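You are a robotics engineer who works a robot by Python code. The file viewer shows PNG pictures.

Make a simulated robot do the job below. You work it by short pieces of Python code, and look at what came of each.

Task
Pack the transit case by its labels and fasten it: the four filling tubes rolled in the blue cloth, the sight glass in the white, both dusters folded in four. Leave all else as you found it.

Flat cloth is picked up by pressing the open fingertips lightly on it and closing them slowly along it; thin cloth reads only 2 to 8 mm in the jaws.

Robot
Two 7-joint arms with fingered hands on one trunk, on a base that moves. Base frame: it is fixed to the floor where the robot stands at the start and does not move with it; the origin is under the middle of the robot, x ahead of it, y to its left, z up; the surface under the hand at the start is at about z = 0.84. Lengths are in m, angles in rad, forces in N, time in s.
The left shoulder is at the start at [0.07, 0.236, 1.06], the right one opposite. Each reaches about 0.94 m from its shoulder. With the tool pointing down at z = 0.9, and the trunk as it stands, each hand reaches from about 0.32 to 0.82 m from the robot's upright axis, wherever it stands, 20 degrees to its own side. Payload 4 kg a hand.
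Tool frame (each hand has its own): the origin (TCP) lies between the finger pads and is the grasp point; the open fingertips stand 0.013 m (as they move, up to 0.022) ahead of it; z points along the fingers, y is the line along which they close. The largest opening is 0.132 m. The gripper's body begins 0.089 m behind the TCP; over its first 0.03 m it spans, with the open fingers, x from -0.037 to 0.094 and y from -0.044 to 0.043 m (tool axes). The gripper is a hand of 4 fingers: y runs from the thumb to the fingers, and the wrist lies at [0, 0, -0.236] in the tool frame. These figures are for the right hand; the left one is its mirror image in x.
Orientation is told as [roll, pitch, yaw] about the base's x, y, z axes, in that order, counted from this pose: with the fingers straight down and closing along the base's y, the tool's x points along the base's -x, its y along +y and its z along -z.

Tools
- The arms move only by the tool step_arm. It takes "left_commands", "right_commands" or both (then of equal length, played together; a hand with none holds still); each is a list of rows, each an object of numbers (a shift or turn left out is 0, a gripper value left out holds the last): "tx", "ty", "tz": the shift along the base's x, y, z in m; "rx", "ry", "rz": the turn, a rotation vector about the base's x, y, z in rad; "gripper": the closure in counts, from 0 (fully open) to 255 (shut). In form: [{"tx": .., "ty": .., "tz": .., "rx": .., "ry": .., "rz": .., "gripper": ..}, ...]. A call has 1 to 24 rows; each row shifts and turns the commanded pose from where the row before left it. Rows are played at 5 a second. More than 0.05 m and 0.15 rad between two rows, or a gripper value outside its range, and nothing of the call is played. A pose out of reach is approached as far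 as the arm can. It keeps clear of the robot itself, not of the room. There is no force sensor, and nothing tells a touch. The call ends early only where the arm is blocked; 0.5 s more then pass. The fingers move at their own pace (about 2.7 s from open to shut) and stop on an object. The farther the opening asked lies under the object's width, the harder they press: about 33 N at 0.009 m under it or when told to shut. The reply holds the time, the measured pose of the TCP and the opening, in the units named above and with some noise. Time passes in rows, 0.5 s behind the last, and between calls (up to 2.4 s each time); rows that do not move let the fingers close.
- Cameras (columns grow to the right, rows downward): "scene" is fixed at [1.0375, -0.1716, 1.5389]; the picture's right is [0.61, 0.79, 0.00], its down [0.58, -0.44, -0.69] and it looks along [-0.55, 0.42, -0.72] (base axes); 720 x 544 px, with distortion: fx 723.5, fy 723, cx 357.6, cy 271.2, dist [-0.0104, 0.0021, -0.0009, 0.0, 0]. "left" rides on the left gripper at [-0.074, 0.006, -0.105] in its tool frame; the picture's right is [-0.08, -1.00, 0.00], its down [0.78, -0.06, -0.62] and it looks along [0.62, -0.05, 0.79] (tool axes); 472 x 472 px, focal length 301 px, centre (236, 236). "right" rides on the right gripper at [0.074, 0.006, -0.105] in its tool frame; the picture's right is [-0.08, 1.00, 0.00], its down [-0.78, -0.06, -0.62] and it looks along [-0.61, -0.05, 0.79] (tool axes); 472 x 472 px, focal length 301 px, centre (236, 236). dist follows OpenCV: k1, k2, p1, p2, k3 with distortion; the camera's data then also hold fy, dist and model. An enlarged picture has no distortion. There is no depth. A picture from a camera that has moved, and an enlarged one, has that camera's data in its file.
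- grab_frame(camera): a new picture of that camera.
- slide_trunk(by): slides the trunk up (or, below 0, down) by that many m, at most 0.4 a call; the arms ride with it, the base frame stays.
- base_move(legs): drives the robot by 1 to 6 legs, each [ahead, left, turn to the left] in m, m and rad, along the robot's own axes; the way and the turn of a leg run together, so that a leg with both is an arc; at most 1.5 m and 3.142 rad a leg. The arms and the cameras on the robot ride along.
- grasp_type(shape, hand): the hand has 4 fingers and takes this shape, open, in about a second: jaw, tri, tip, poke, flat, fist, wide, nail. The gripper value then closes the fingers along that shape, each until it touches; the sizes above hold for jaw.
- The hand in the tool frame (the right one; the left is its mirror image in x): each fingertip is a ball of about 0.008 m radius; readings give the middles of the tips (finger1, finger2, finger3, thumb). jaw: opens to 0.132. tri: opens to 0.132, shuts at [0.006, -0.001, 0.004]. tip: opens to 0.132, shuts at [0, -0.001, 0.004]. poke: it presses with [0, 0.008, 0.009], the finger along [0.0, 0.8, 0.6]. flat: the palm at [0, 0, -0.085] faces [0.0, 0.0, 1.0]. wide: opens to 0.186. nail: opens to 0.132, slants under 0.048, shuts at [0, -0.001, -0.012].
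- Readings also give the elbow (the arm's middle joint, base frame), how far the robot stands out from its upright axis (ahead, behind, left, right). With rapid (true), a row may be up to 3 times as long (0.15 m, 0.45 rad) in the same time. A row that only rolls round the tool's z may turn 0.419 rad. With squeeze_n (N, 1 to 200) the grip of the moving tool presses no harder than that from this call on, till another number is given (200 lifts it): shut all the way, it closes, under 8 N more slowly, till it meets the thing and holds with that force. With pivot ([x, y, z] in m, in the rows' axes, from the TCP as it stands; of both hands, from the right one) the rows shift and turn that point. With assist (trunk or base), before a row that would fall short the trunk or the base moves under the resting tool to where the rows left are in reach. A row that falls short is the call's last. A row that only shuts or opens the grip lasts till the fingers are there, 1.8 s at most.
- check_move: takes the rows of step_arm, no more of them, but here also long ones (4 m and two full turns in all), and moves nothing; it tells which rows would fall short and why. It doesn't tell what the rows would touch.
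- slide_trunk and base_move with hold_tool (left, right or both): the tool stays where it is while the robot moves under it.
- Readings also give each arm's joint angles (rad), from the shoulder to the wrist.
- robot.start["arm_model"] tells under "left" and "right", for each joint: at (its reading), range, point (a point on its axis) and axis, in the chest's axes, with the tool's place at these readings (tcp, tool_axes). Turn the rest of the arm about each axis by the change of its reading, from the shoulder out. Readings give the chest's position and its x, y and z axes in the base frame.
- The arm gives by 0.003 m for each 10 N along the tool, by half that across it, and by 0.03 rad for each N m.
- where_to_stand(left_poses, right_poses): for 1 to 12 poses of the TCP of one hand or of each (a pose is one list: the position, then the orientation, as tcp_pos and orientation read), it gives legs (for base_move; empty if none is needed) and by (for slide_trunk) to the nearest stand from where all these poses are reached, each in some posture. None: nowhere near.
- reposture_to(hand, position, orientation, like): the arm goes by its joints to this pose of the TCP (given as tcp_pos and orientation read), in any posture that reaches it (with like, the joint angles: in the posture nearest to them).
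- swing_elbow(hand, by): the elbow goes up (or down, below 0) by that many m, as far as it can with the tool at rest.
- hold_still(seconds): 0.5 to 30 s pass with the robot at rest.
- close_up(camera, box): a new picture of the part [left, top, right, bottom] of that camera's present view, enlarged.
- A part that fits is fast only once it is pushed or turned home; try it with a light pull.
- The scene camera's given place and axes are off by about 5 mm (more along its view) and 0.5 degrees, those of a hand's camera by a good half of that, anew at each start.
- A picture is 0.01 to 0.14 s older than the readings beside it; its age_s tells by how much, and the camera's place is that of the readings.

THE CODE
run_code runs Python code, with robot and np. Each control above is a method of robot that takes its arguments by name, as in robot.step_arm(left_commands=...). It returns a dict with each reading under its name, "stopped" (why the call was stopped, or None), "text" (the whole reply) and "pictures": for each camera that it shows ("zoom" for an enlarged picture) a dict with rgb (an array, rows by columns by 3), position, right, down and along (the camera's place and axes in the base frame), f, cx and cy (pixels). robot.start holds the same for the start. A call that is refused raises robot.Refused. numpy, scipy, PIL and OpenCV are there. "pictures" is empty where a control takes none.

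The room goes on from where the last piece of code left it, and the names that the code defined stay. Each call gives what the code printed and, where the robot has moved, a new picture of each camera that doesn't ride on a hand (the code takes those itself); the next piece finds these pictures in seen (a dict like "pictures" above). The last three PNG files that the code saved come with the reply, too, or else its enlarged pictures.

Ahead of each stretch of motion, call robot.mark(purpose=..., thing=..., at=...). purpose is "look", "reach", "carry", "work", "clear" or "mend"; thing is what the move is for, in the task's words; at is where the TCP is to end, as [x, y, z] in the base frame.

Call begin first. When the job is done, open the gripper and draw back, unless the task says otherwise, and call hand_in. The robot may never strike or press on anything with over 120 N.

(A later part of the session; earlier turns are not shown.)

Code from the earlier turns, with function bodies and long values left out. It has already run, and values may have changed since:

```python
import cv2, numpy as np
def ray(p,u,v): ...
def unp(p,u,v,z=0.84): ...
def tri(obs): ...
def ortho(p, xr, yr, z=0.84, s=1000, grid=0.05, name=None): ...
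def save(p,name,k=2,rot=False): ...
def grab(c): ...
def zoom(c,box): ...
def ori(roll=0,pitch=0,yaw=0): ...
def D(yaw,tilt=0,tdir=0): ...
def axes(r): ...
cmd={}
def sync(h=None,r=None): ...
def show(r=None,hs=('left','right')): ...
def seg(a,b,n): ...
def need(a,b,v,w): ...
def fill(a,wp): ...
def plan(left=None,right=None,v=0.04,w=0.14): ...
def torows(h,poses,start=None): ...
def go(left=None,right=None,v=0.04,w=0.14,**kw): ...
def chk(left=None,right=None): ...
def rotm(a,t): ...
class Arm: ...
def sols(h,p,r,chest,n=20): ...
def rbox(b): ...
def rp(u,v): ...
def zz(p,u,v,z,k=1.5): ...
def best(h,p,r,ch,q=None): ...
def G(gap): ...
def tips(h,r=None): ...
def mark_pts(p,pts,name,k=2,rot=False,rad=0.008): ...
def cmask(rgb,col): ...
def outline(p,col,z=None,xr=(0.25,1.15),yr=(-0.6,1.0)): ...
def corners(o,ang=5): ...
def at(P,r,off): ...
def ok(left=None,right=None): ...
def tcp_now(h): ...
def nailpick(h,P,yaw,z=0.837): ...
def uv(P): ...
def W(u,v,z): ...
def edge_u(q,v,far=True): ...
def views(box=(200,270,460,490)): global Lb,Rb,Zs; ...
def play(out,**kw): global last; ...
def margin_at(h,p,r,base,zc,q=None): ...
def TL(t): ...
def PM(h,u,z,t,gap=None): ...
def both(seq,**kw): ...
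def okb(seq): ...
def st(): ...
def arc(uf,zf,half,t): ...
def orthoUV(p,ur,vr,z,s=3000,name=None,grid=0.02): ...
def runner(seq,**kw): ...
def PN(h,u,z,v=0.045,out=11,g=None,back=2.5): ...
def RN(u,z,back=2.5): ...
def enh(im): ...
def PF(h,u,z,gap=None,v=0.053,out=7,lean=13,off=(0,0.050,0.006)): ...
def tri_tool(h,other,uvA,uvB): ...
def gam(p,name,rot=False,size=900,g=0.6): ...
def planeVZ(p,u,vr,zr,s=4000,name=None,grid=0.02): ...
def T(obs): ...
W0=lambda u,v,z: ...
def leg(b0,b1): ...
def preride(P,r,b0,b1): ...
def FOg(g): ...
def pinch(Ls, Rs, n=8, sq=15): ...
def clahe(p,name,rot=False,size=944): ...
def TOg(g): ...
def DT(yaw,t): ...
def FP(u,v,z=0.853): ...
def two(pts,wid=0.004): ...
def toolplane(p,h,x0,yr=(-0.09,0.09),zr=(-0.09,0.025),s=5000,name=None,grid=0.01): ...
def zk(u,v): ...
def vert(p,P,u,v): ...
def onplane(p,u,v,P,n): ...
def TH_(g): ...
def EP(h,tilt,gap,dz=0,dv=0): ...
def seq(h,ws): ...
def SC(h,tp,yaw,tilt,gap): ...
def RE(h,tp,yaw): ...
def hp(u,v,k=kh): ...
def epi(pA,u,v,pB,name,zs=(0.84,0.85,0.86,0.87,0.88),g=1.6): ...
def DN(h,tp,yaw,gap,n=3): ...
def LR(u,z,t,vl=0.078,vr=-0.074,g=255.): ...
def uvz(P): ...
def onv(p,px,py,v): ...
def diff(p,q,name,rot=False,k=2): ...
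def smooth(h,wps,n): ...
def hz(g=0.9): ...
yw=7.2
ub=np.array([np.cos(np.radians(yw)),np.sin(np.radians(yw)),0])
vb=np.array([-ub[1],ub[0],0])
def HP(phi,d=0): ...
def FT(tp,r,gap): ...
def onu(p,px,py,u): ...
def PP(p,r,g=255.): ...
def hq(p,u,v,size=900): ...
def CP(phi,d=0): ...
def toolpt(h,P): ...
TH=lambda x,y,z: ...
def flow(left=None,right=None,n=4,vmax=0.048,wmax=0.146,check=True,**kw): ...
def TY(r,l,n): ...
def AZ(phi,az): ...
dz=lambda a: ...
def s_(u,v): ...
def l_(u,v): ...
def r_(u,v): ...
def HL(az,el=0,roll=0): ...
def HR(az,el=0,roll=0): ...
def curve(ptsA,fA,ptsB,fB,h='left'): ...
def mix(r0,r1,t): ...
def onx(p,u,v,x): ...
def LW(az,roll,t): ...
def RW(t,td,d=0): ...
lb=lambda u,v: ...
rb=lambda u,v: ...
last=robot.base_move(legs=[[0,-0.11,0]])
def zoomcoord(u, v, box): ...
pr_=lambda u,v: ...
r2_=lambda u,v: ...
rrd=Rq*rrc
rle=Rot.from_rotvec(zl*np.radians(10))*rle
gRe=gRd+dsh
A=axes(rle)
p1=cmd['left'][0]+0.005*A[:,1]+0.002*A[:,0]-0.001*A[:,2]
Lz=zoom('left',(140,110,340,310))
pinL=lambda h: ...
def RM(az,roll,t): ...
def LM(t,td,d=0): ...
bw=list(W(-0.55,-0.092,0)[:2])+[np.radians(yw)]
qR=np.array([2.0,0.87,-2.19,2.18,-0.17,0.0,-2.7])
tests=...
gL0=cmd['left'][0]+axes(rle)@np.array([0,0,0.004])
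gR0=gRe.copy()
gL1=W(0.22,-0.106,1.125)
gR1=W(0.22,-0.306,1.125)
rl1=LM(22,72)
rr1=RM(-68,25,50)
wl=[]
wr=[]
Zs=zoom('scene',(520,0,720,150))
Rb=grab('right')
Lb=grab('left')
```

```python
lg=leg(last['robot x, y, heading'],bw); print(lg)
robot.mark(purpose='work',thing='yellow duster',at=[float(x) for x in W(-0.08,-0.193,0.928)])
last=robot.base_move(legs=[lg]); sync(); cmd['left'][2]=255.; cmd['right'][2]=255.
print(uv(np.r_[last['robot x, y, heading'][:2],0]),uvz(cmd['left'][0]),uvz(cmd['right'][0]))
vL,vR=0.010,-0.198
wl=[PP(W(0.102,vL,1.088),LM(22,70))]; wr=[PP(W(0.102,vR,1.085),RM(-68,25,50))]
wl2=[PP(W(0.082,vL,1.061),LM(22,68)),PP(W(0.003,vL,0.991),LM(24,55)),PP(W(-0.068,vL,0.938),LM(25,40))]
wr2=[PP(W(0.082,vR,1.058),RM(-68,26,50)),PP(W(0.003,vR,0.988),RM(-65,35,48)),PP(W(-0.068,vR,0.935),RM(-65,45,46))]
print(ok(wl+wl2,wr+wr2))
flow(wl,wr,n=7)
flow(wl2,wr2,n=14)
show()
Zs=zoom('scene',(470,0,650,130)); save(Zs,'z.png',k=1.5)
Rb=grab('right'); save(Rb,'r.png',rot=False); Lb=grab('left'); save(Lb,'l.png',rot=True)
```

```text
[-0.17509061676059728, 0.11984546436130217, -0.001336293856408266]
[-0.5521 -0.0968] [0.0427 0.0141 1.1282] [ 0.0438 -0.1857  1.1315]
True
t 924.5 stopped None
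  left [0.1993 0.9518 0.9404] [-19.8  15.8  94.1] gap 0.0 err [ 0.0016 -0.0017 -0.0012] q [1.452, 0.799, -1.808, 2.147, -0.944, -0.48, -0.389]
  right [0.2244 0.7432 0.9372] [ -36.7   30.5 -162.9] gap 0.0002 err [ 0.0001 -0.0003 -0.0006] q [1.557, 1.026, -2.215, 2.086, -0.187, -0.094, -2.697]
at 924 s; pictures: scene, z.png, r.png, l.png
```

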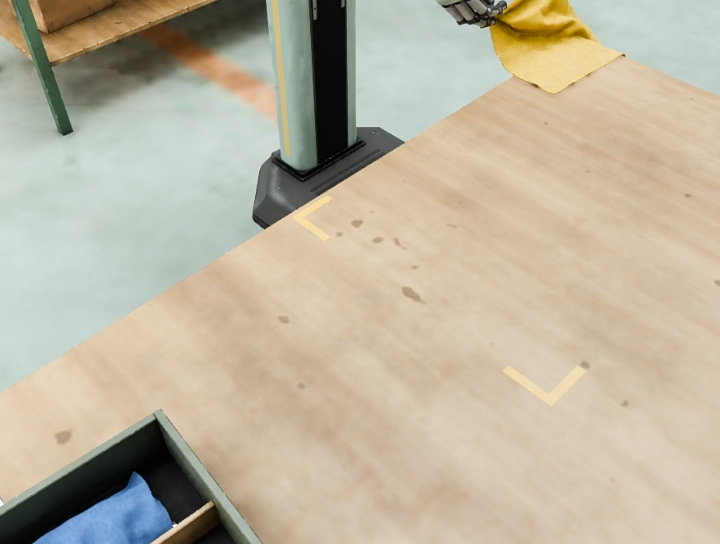

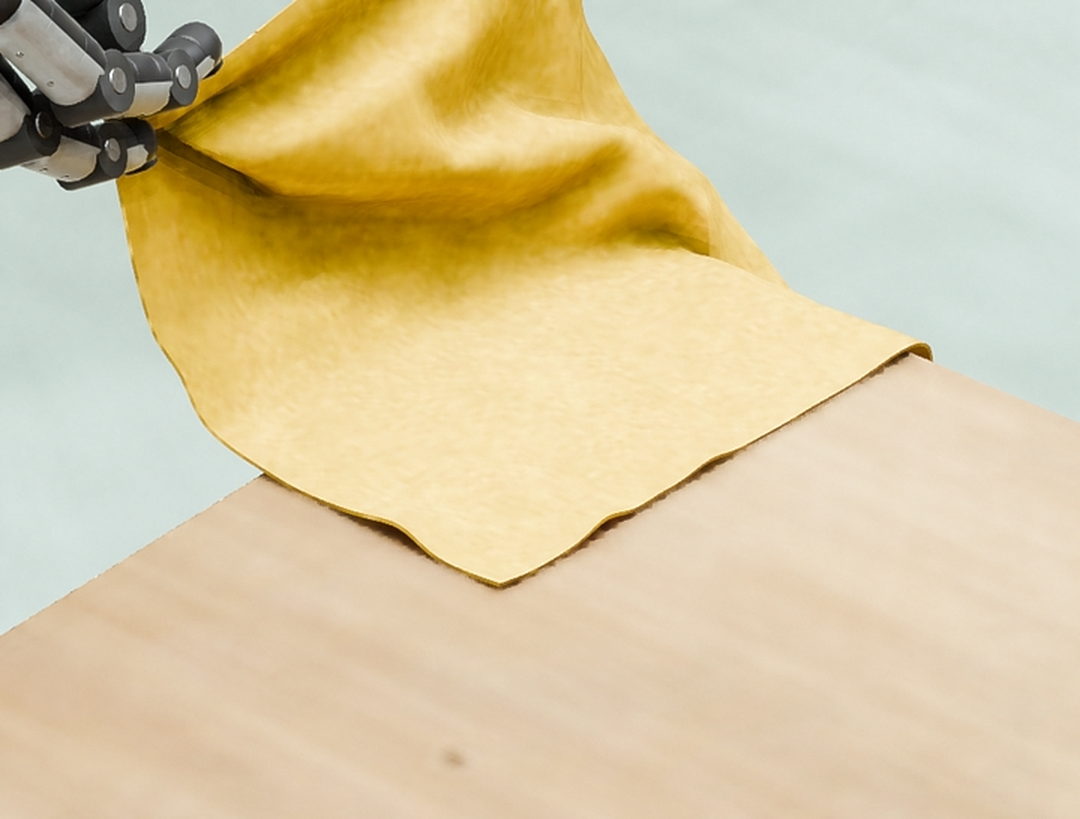

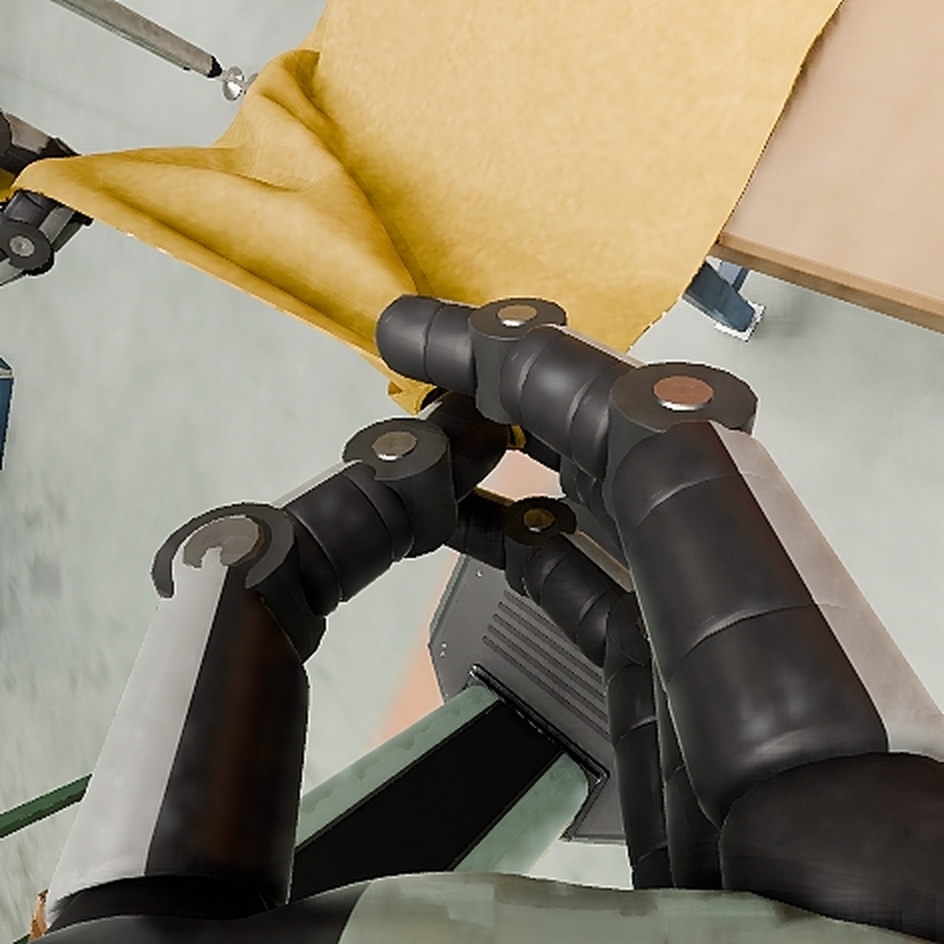

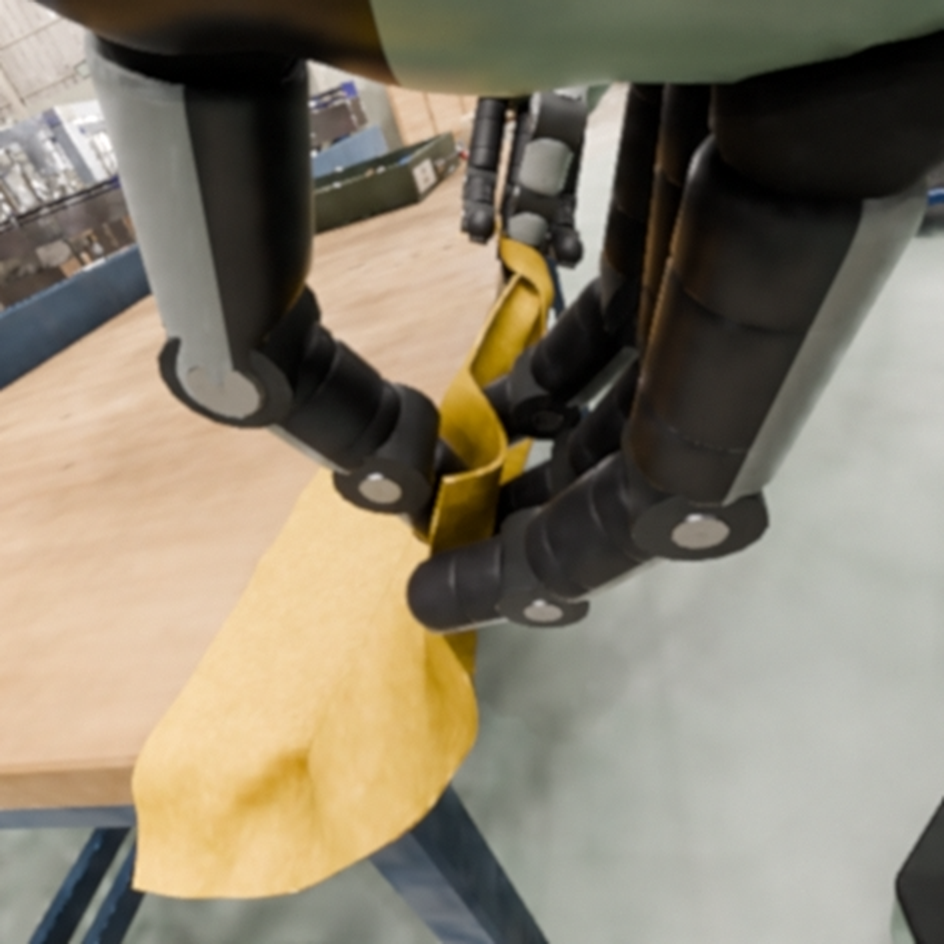

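```python
for q in [(499,586),(700,472),(915,348),(265,474)]: print('scene',q,uvz(zz(Zs,*q,0.841)))
for q in [(320,468),(230,610),(135,770)]: print('left',q,uvz(unp(Lb,*rp(*q),0.841)))
for z in (0.825,0.815,0.805): print('left corner',uvz(unp(Lb,*rp(133,888),z)),uvz(unp(Lb,*rp(290,893),z)))
for q in [(840,5),(790,100),(722,235)]: print('right',q,uvz(unp(Rb,q[0]/2,q[1]/2,0.841)))
print(uvz(pinL('left')),uvz(pinL('right')))
a=orthoUV(Zs,(-0.08,0.16),(-0.27,0.07),0.841,s=2500,name='o1.png')
```

```text
scene (499, 586) [ 0.0863 -0.2041  0.841 ]
scene (700, 472) [ 0.0929 -0.1098  0.841 ]
scene (915, 348) [ 0.0997 -0.0004  0.841 ]
scene (265, 474) [ 0.0019 -0.2037  0.841 ]
left (320, 468) [ 0.0891 -0.1864  0.841 ]
left (230, 610) [ 0.0962 -0.07    0.841 ]
left (135, 770) [0.0978 0.0087 0.841 ]
left corner [0.087  0.0419 0.825 ] [0.0241 0.0431 0.825 ]
left corner [0.0972 0.0382 0.815 ] [0.031  0.0394 0.815 ]
left corner [0.1075 0.0346 0.805 ] [0.0379 0.0358 0.805 ]
right (840, 5) [ 0.0658 -0.2014  0.841 ]
right (790, 100) [ 0.0409 -0.2007  0.841 ]
right (722, 235) [ 0.0014 -0.2004  0.841 ]
[-0.0667  0.0081  0.9368] [-0.068  -0.1983  0.9344]
at 924 s; pictures: o1.png
```

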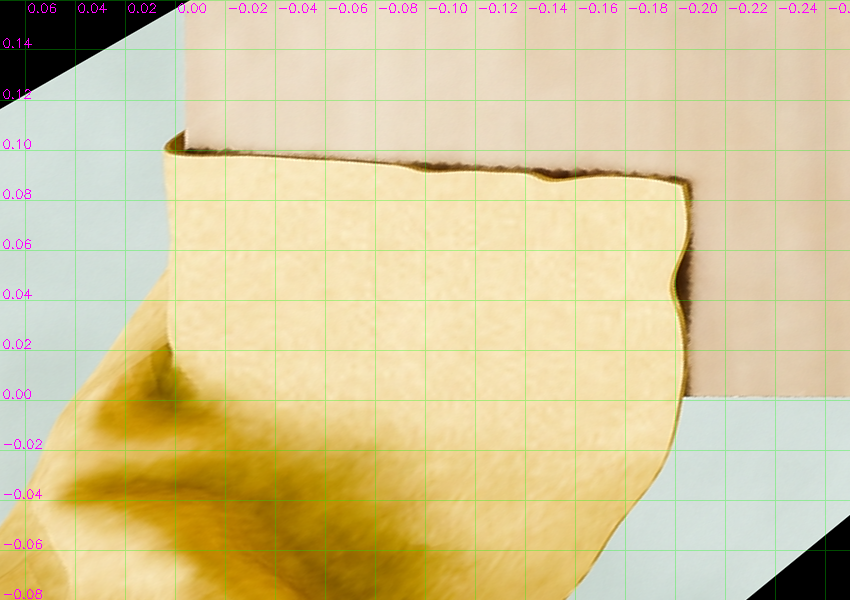

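```python
robot.mark(purpose='work',thing='yellow duster',at=[float(x) for x in W(0.07,0.024,0.87)])
last=robot.base_move(legs=[[0.065,0.012,0]]); sync(); cmd['left'][2]=255.; cmd['right'][2]=255.
print(uv(np.r_[last['robot x, y, heading'][:2],0]),uvz(cmd['left'][0]),uvz(cmd['right'][0]))
wl=[PP(W(0.04,0.023,0.91),LM(16,110,1)),PP(W(0.068,0.024,0.871),LM(18,160,3))]
wr=[PP(W(0.03,-0.185,0.908),RM(-75,68,44)),PP(W(0.055,-0.184,0.870),RM(-86,86,40))]
print(ok(wl,wr))
flow(wl,wr,n=10)
show()
Zs=zoom('scene',(480,0,650,130)); save(Zs,'z.png',k=1.5)
Rb=grab('right'); save(Rb,'r.png',rot=True); Lb=grab('left'); save(Lb,'l.png',rot=True)
```

```text
[-0.4846 -0.0822] [-0.0048  0.023   0.9404] [-0.0052 -0.187   0.937 ]
True
t 928.6 stopped None
  left [0.3344 0.9803 0.874 ] [16.6  7.2 94.8] gap 0.0 err [ 0.001  -0.0038 -0.0008] q [1.489, 0.197, -2.019, 1.018, -1.239, 0.459, -0.789]
  right [0.3444 0.7726 0.8744] [ -40.1    2.7 -173.8] gap 0.0002 err [-0.0012 -0.0004  0.0013] q [1.463, 0.749, -2.124, 1.602, -0.374, 0.319, -2.232]
at 929 s; pictures: scene, z.png, r.png, l.png
```

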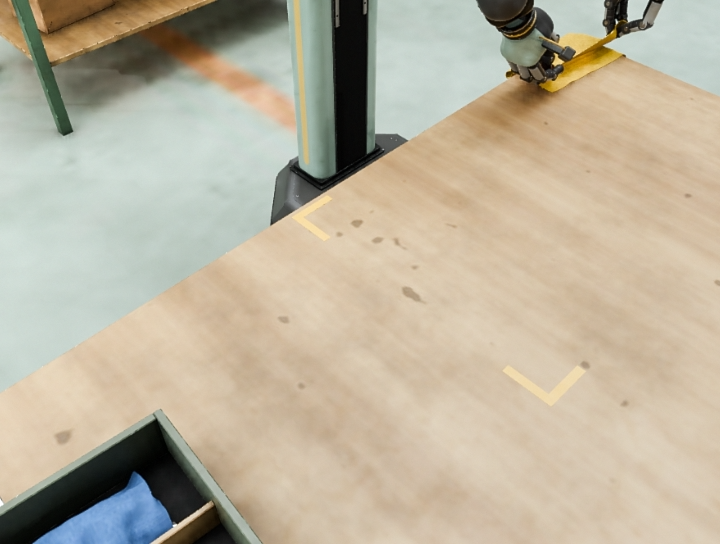

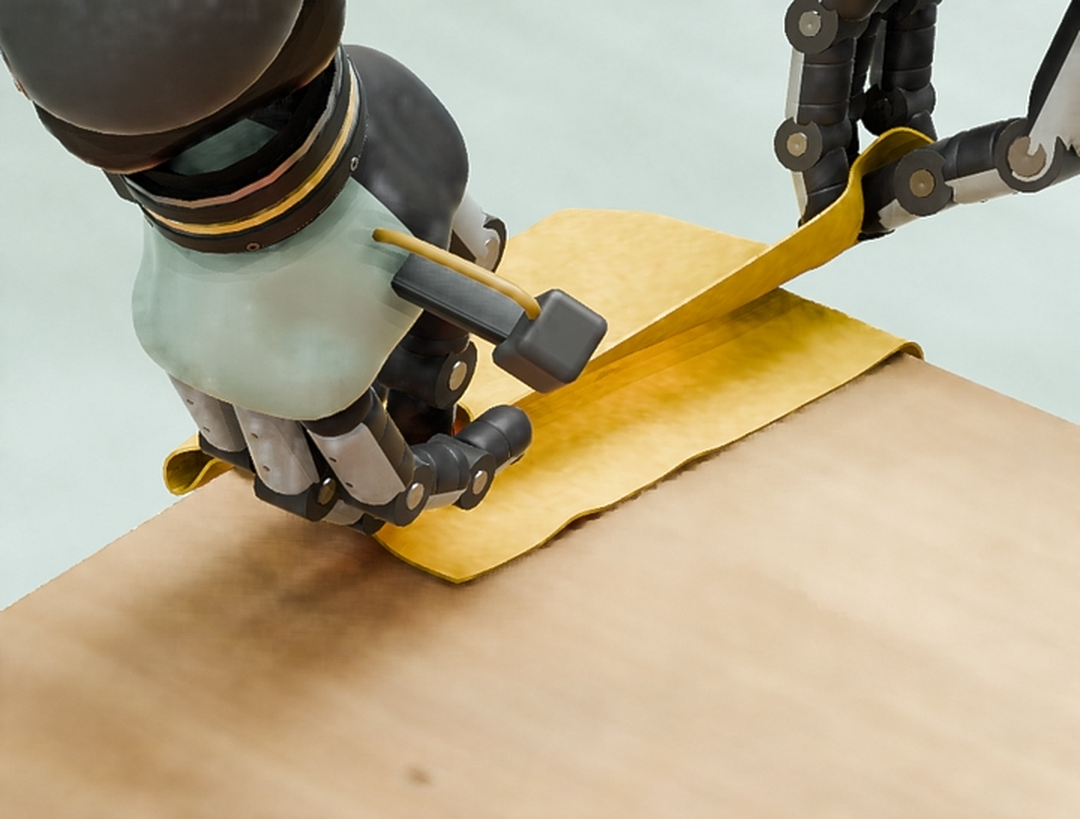

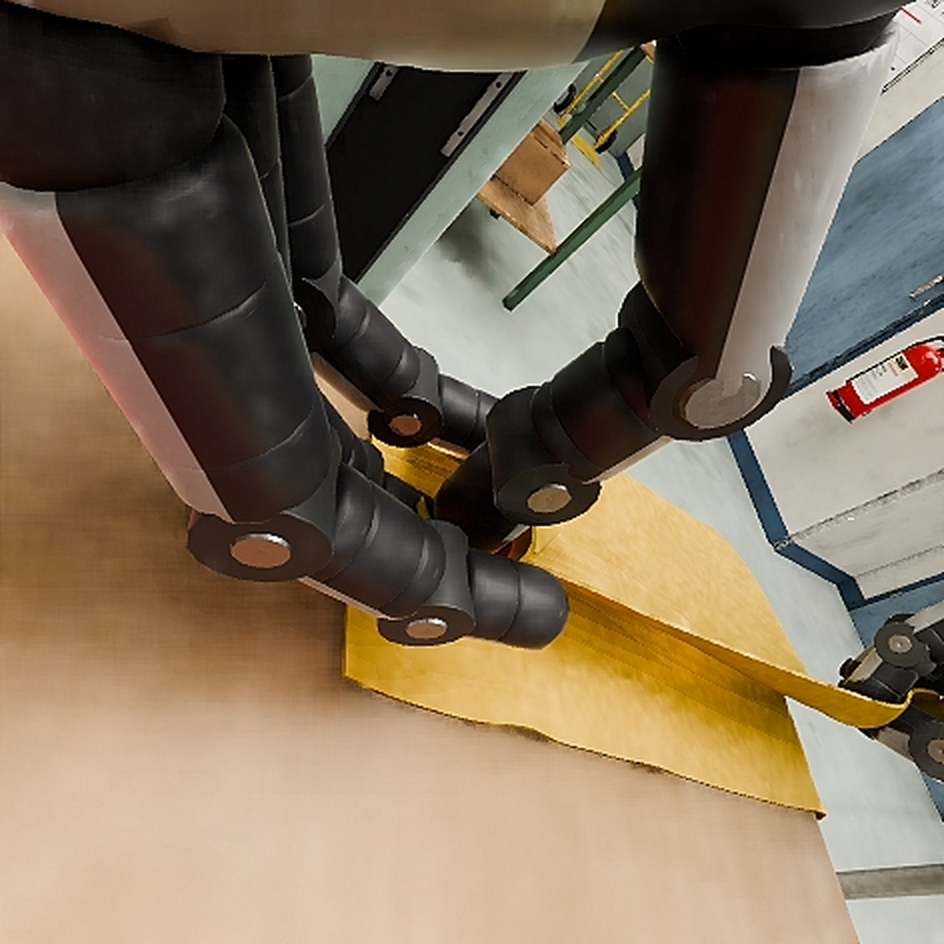

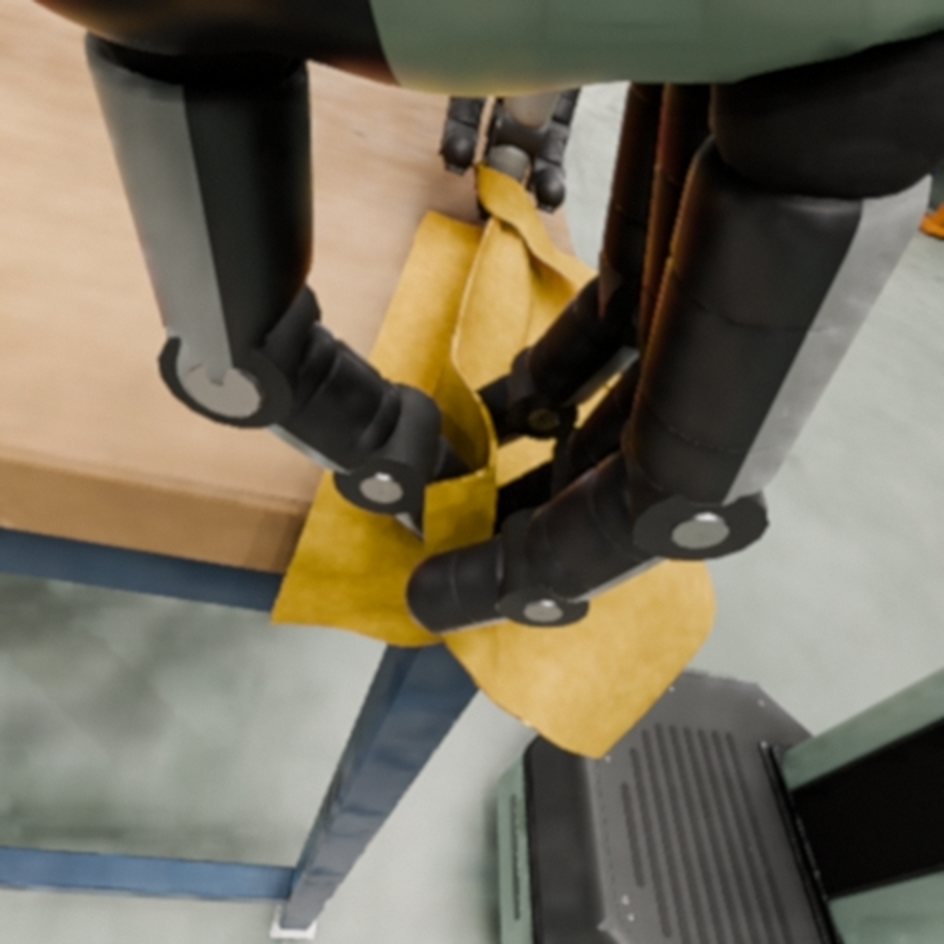

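```python
print('far right',uvz(zz(Zs,457,582,0.841)),uvz(unp(Rb,*rp(343,676),0.841)),uvz(unp(Lb,*rp(429,211),0.841)))
print('far left',uvz(zz(Zs,910,345,0.841)),uvz(unp(Rb,*rp(820,812),0.841)))
for z in (0.845,0.838,0.83): print('spine right',uvz(zz(Zs,164,468,z)),'spine mid',uvz(zz(Zs,550,213,z)),uvz(unp(Lb,*rp(712,600),z)),uvz(unp(Rb,*rp(700,520),z)),'spine left',uvz(unp(Lb,*rp(600,757),z)))
_=curve([(465,290),(452,350),(485,228)],lb,[(535,570),(620,612),(700,652),(790,690),(880,725)],rb)
_=curve([(465,290),(452,350),(485,228)],lb,[(540,390),(600,360),(700,295),(800,228),(850,180)],s_)
```

```text
far right [ 0.0808 -0.2005  0.841 ] [ 0.0838 -0.1984  0.841 ] [ 0.0821 -0.1955  0.841 ]
far left [0.1013 0.0012 0.841 ] [0.1044 0.0065 0.841 ]
spine right [-0.0087 -0.2168  0.845 ] spine mid [-0.0151 -0.0154  0.845 ] [-0.0117  0.0149  0.845 ] [-0.0113 -0.0225  0.845 ] spine left [0.0309 0.0622 0.845 ]
spine right [-0.0151 -0.2068  0.838 ] spine mid [-0.0215 -0.0033  0.838 ] [-0.018   0.0096  0.838 ] [-0.02  -0.007  0.838] spine left [0.0271 0.0595 0.838 ]
spine right [-0.0224 -0.1953  0.83  ] spine mid [-0.0289  0.0104  0.83  ] [-0.0251  0.0034  0.83  ] [-0.03    0.0108  0.83  ] spine left [0.0228 0.0565 0.83  ]
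(465, 290) [724. 662.] [0.3468 0.8781 0.8652] tool [ 0.101  -0.0097  0.0197] 0.0
(452, 350) [795. 692.] [0.3457 0.9183 0.8667] tool [ 0.0613 -0.0101  0.0128] 0.0
(485, 228) [580. 592.] [0.3455 0.8165 0.8627] tool [ 0.1614 -0.0065  0.0313] 0.0
(465, 290) [753. 260.] [0.3472 0.9049 0.8794] tool [ 0.0763 -0.0074  0.0022] 0.0
(452, 350) [850. 180.] [0.3453 0.949  0.8879] tool [ 0.0336 -0.0051 -0.0117] 0.0016
(485, 228) [562. 379.] [0.3458 0.8286 0.8676] tool [ 0.1501 -0.0059  0.0248] 0.0001
at 929 s; pictures: none, as the robot has not moved
```

```python
rL=LM(18,160,3); rR=RM(-86,86,40)
pL=PP(W(0.072,0.027,0.864),rL); pR=PP(W(0.067,-0.183,0.862),rR)
flow([pL],[pR],n=4)
robot.mark(purpose='clear',thing='yellow duster',at=[float(x) for x in W(0.04,0.09,0.86)])
fL=pL[0]+axes(rL)@np.array([0,0.008,0.005]); fR=pR[0]+axes(rR)@np.array([0,0.008,0.005])
oL=FT(fL+[0,0,0.003],rL,0.035); oR=FT(fR,rR,0.03)
play({'left':seq('left',[(oL,5)]),'right':seq('right',[(oR,5)])})
rS=HP(48,-89)
wl=[(oL[0]+0.004*ub+0.01*vb+[0,0,0.03],rL,G(0.04)),(W(0.06,0.075,0.895),mix(rL,rS,0.5),G(0.05)),FT(W(0.04,0.095,0.825),rS,0.056)]
wr=[FT(fR-0.04*vb+[0,0,0.0],rR,0.035),(W(0.065,-0.27,0.905),RM(-86,80,35),G(0.04)),(W(0.06,-0.34,0.96),RM(-86,75,30),G(0.045))]
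flow(wl,wr,n=10)
show()
Zs=zoom('scene',(480,10,650,130)); save(Zs,'z.png',k=1.5)
Rb=grab('right'); save(Rb,'r.png',rot=True); Lb=grab('left'); save(Lb,'l.png',rot=True)
```

```text
t 937.2 stopped None
  left [0.3002 1.0303 0.8544] [-48.   -0.2   8.3] gap 0.0552 err [ 0.0016 -0.     -0.0007] q [1.349, 0.845, -2.1, 1.484, -0.297, 0.546, -2.34]
  right [0.3713 0.6201 0.9601] [ -29.3    7.4 -163.6] gap 0.0434 err [ 0.0013 -0.0013  0.0001] q [1.798, 0.974, -2.229, 1.646, -0.709, 0.473, -2.571]
at 937 s; pictures: scene, z.png, r.png, l.png
```

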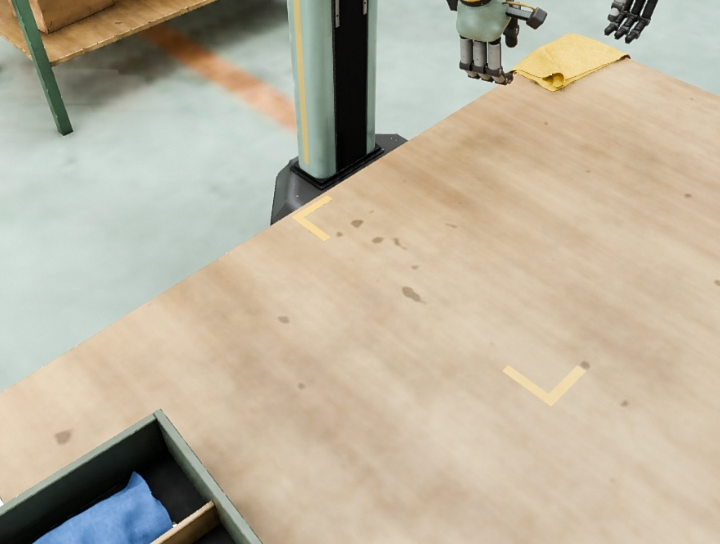

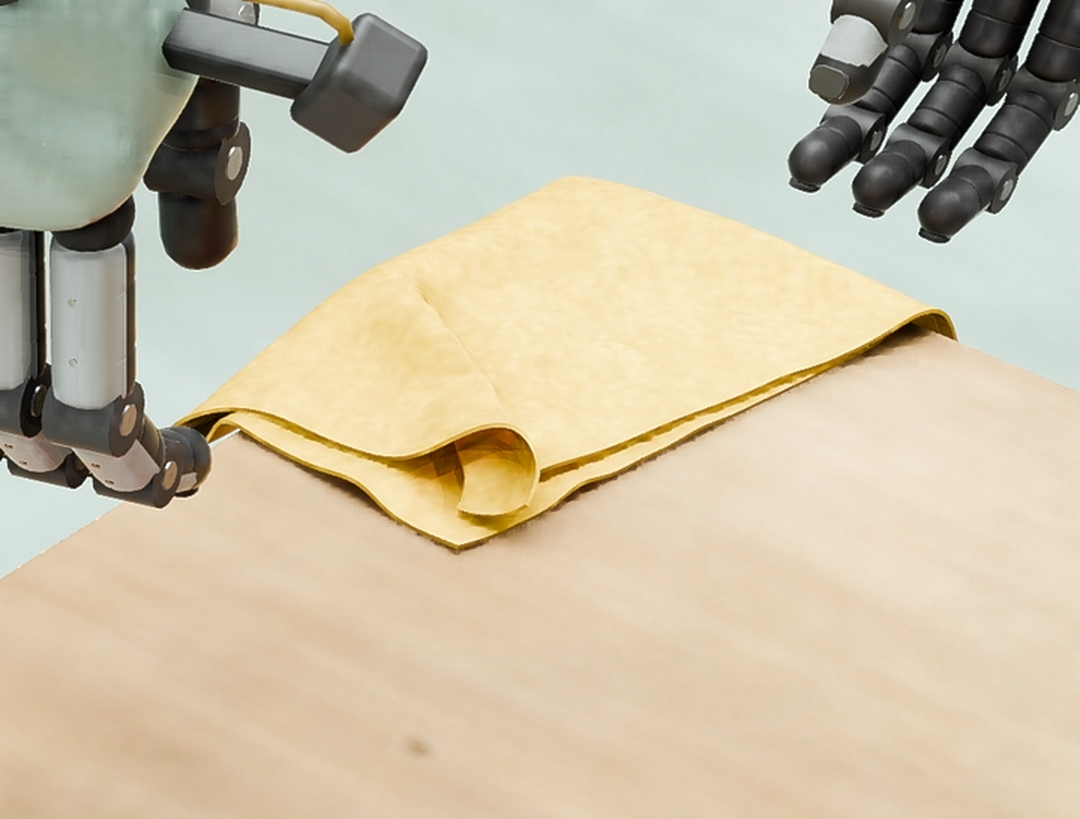

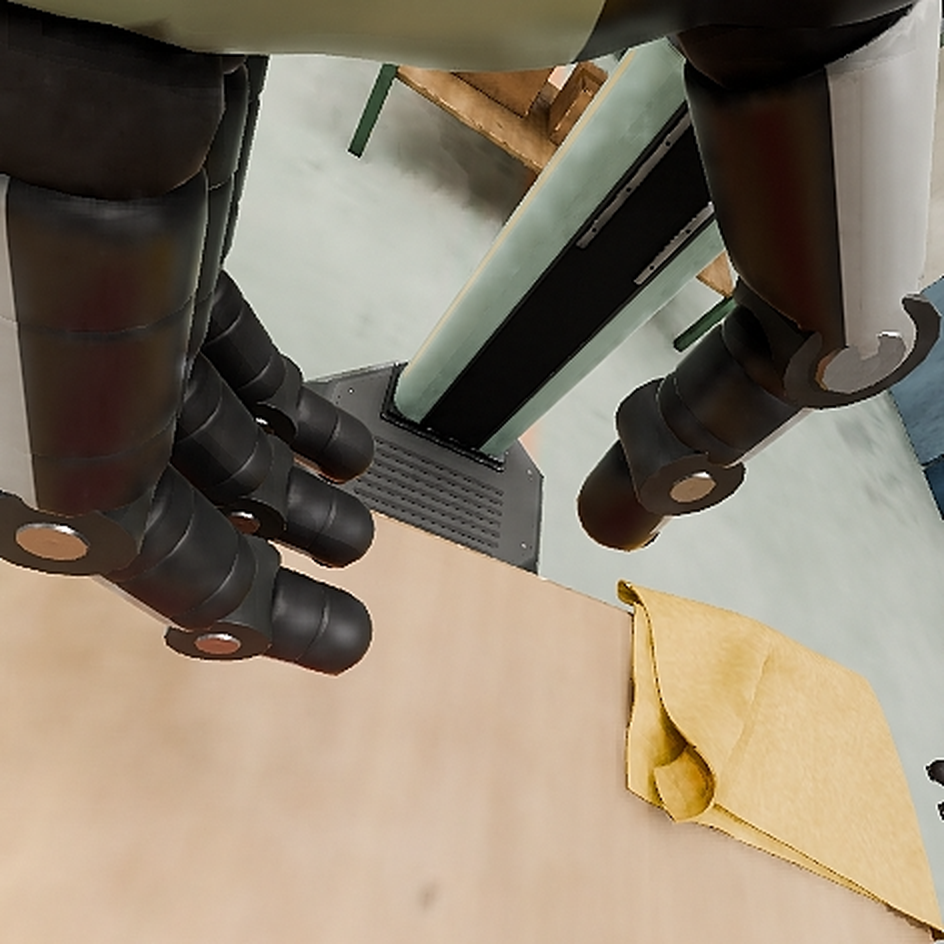

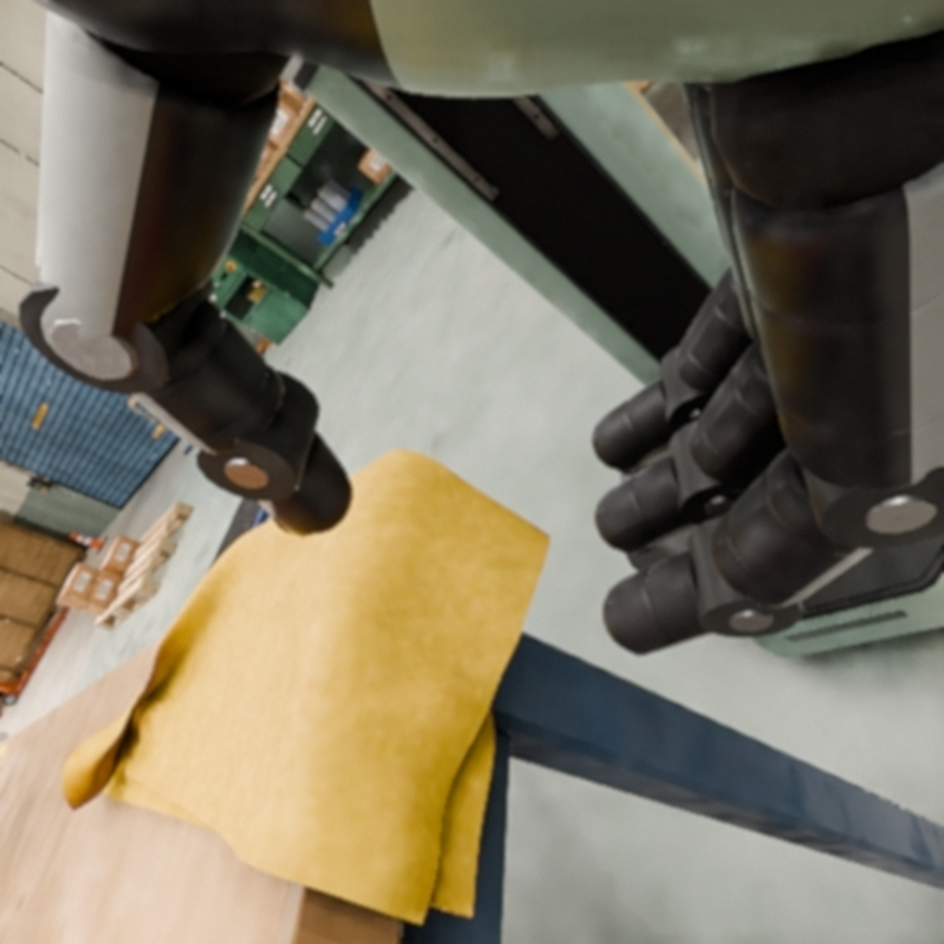

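```python
Zs=zoom('scene',(525,55,585,100)); save(Zs,'z.png',k=1.5)
Rz=zoom('right',(80,40,180,140)); gam(Rz,'r.png',rot=True,size=944,g=1.2)
Lz=zoom('left',(360,50,460,150)); gam(Lz,'l.png',rot=True,size=700,g=1.0)
```

```text
at 937 s; pictures: z.png, r.png, l.png
```

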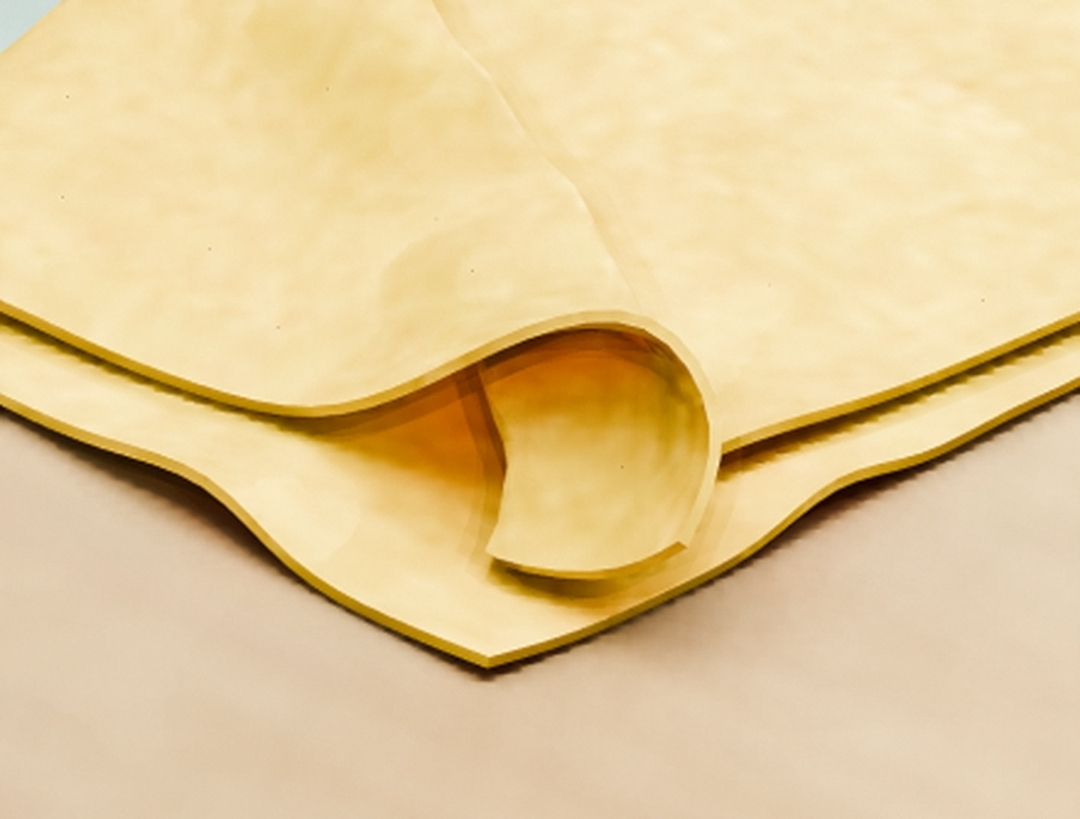

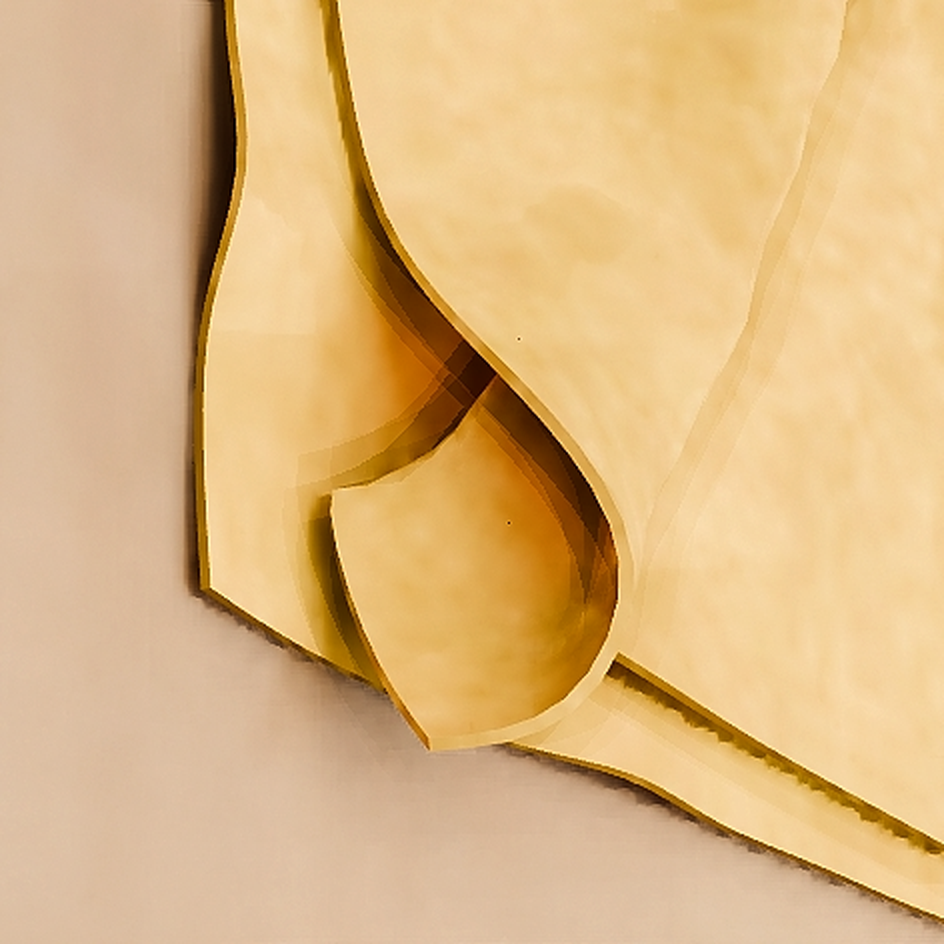

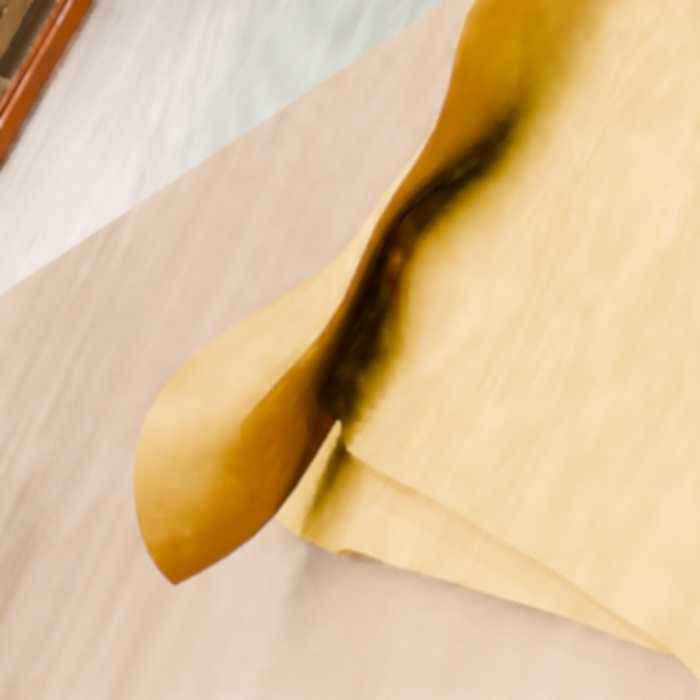

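```python
lz7=lambda u,v:(Lz,)+hq(Lz,u,v,700)
print('corner'); Pk=T([s_(688,548),r_(430,750),lz7(175,585)])
print('fold pt'); T([s_(488,555),r_(332,490)])
print('side edge'); _=curve([(520,735),(590,685),(625,600),(610,510),(540,420),(450,320),(380,210),(335,50)],r_,[(688,548),(712,490),(718,430),(690,360),(630,322),(560,330),(470,365),(380,398),(300,412),(200,388),(0,305)],s_,'right')
for P in _: print(uvz(P))
print('far edge'); _=curve([(400,700),(365,620),(340,540)],r_,[(688,548),(640,570),(580,578),(520,568),(488,555)],s_,'right')
for P in _: print(uvz(P))
print('far edge of top, left of pleat',uvz(zz(Zs,722,445,0.845)),uvz(zz(Zs,1080,315,0.845)),'bottom corner',uvz(zz(Zs,487,662,0.841)), 'bottom', uvz(zz(Zs,1080,382,0.841)))
for z in (0.83,0.82,0.81,0.80): print(z,'top corner',uvz(unp(Lb,*rp(423,923),z)),'low corner',uvz(unp(Lb,*rp(473,917),z)),'mid',uvz(unp(Lb,*rp(495,705),z)),'spine end',uvz(unp(Lb,*rp(549,537),z)))
print('table edge',uvz(unp(Lb,*rp(303,886),0.84)))
```

```text
corner
[0.3801 0.783  0.8523] [ 0.0902 -0.1809] [0.002  0.0029 0.0017]
fold pt
[0.3596 0.781  0.8414] [ 0.0696 -0.1804] [0.0021 0.0021]
side edge
(520, 735) [690. 360.] [0.388  0.7635 0.8827] tool [ 0.0459 -0.0748  0.1384] 0.0007
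(590, 685) [690. 360.] [0.3788 0.7785 0.8737] tool [ 0.0402 -0.0855  0.1539] 0.0021
(625, 600) [690. 360.] [0.3656 0.7974 0.8604] tool [ 0.0312 -0.0986  0.1752] 0.0021
(610, 510) [691. 364.] [0.3523 0.8143 0.846 ] tool [ 0.0214 -0.1095  0.1966] 0.0
(540, 420) [571. 329.] [0.3529 0.7925 0.8581] tool [ 0.0174 -0.0974  0.1751] 0.0001
(450, 320) [461. 368.] [0.3445 0.7879 0.8514] tool [ 0.0072 -0.0929  0.1789] 0.0
(380, 210) [351. 403.] [0.332  0.7884 0.8412] tool [-0.0058 -0.0923  0.1883] 0.0
(335, 50) [200. 388.] [0.3137 0.7882 0.8342] tool [-0.0242 -0.0943  0.1948] 0.0
[ 0.0956 -0.2013  0.8827]
[ 0.0884 -0.1853  0.8737]
[ 0.0777 -0.1649  0.8604]
[ 0.0666 -0.1464  0.846 ]
[ 0.0644 -0.1682  0.8581]
[ 0.0555 -0.1717  0.8514]
[ 0.0432 -0.1695  0.8412]
[ 0.025  -0.1675  0.8342]
far edge
(400, 700) [688. 548.] [0.3781 0.7841 0.8495] tool [ 0.038  -0.0786  0.1776] 0.0004
(365, 620) [640. 570.] [0.3702 0.788  0.8414] tool [ 0.0305 -0.0803  0.1868] 0.0
(340, 540) [580. 578.] [0.3622 0.7899 0.8358] tool [ 0.0227 -0.0816  0.1928] 0.0001
[ 0.0885 -0.1796  0.8495]
[ 0.0811 -0.1748  0.8414]
[ 0.0734 -0.1719  0.8358]
far edge of top, left of pleat [ 0.0765 -0.1553  0.845 ] [ 0.0879 -0.1096  0.845 ] bottom corner [ 0.0797 -0.1984  0.841 ] bottom [ 0.0918 -0.114   0.841 ]
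0.83 top corner [0.114  0.0436 0.83  ] low corner [0.1124 0.058  0.83  ] mid [0.0752 0.0604 0.83  ] spine end [0.0387 0.0756 0.83  ]
0.82 top corner [0.1141 0.0309 0.82  ] low corner [0.1122 0.0469 0.82  ] mid [0.0709 0.0496 0.82  ] spine end [0.0305 0.0664 0.82  ]
0.81 top corner [0.1141 0.0182 0.81  ] low corner [0.112  0.0358 0.81  ] mid [0.0667 0.0387 0.81  ] spine end [0.0222 0.0572 0.81  ]
0.8 top corner [0.1141 0.0055 0.8   ] low corner [0.1119 0.0247 0.8   ] mid [0.0624 0.0278 0.8   ] spine end [0.014  0.0481 0.8   ]
table edge [0.1098 0.0114 0.84  ]
at 937 s; pictures: none, as the robot has not moved
```

```python
Lb0=Lb
rS=HP(48,-92); u0=0.054
robot.mark(purpose='reach',thing='yellow duster',at=[float(x) for x in W(u0,0.026,0.845)])
flow([FT(W(u0,0.085,0.795),rS,0.056),FT(W(u0,0.062,0.782),rS,0.056)],None,n=6)
show(hs=('left',)); print([uvz(t) for t in tips('left')])
Zs=zoom('scene',(480,10,650,130)); save(Zs,'z.png',k=1.5)
Lb=grab('left'); save(Lb,'l.png',rot=True)
```

```text
t 938.8 stopped None
  left [0.3161 1.001  0.8112] [-48.1   0.1   5. ] gap 0.0543 err [ 0.0006  0.0018 -0.0009] q [1.258, 0.684, -2.094, 1.288, -0.264, 0.611, -2.363]
[array([0.0783, 0.062 , 0.782 ]), array([0.0545, 0.0633, 0.7826]), array([0.0322, 0.0638, 0.782 ]), array([0.0541, 0.017 , 0.8366])]
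at 939 s; pictures: scene, z.png, l.png
```

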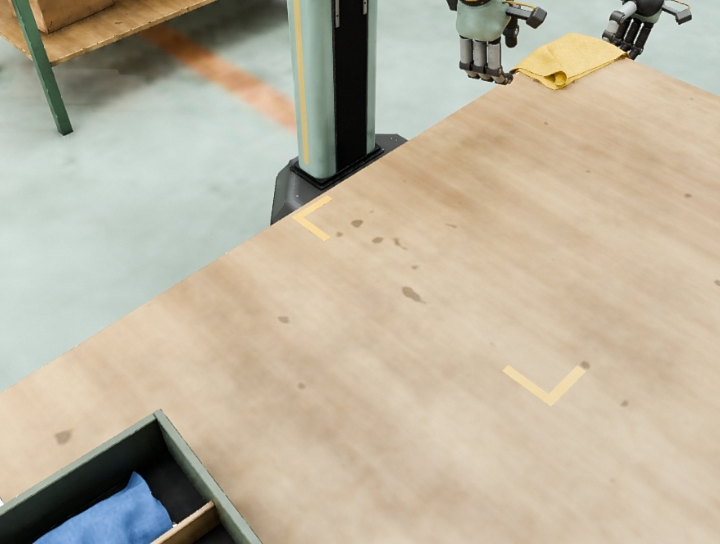

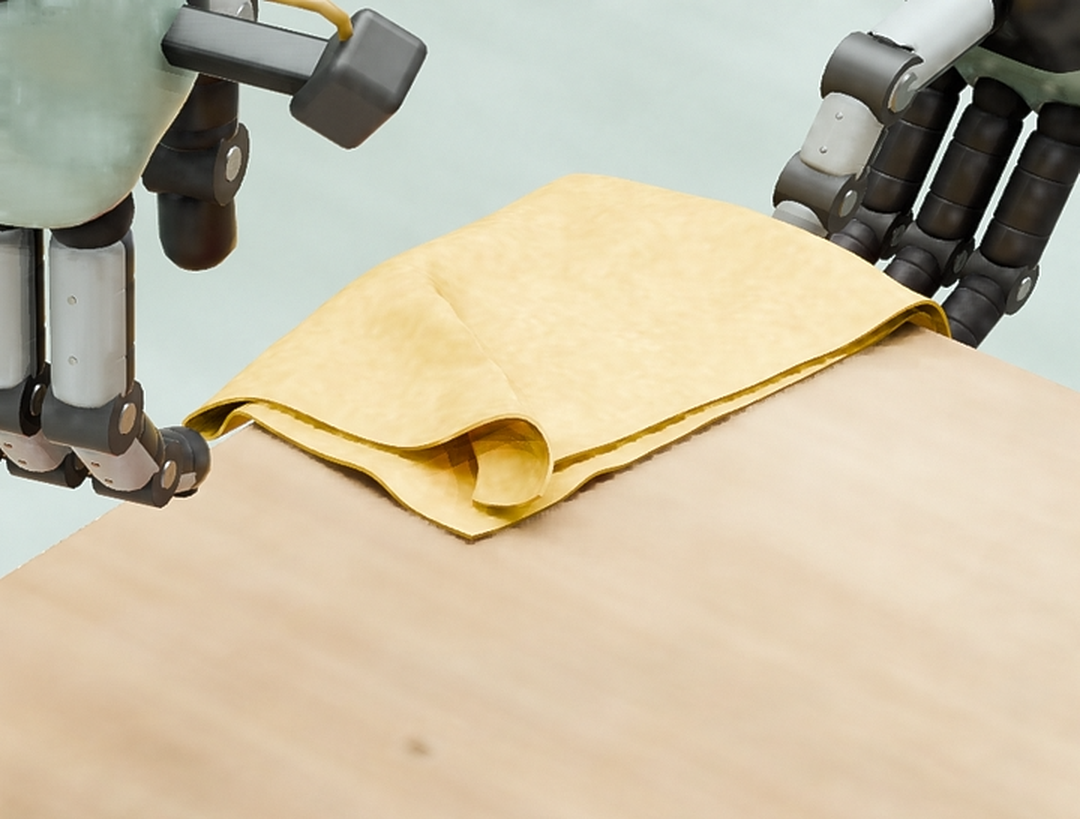

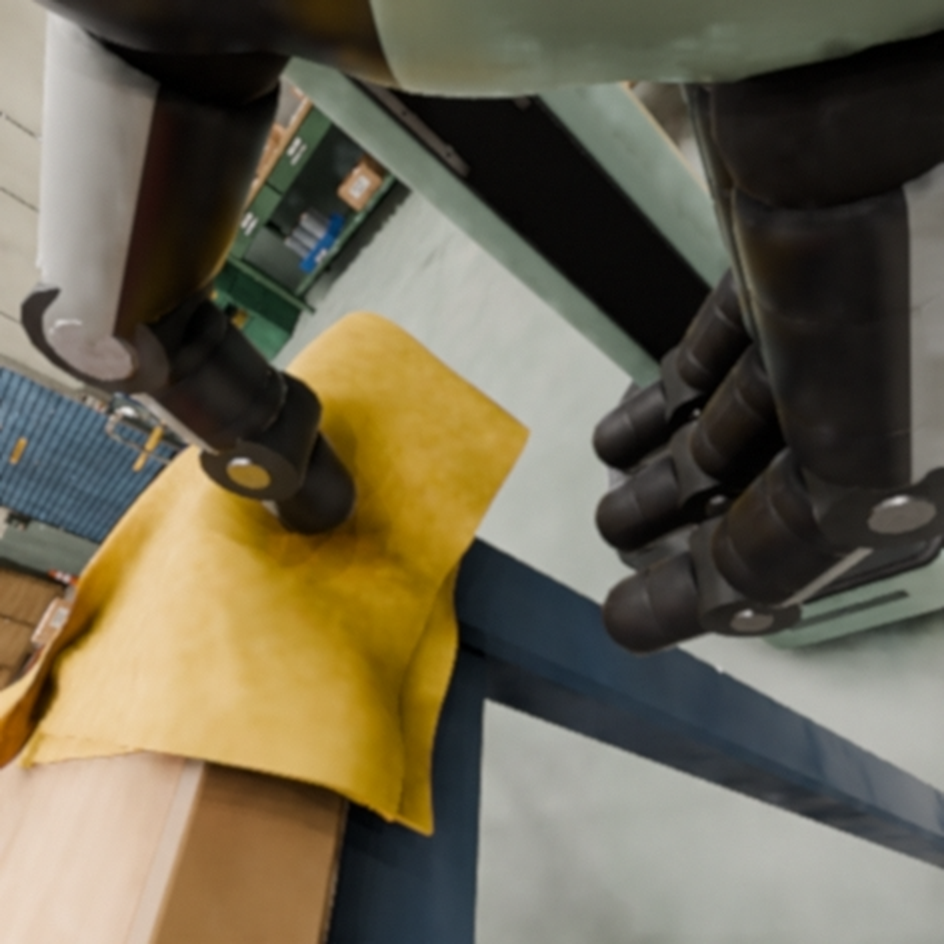

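```python
robot.mark(purpose='mend',thing='yellow duster',at=[float(x) for x in FT(W(u0,0.062,0.782),rS,0.095)[0]])
play({'left':seq('left',[(FT(W(u0,0.062,0.782),rS,0.095),5)])})
show(hs=('left',)); print([uvz(t) for t in tips('left')])
Zs=zoom('scene',(480,10,650,130)); save(Zs,'z.png',k=1.5)
Lb1=Lb; Lb=grab('left'); save(Lb,'l.png',rot=True)
```

```text
t 940.4 stopped None
  left [0.3195 0.9847 0.8261] [-48.1   0.1   4.9] gap 0.091 err [ 0.0028 -0.0015 -0.0005] q [1.285, 0.684, -2.082, 1.335, -0.281, 0.578, -2.34]
[array([0.08  , 0.0569, 0.7816]), array([0.057 , 0.0575, 0.782 ]), array([0.0343, 0.0594, 0.7822]), array([ 0.0542, -0.0184,  0.8713])]
at 941 s; pictures: scene, z.png, l.png
```

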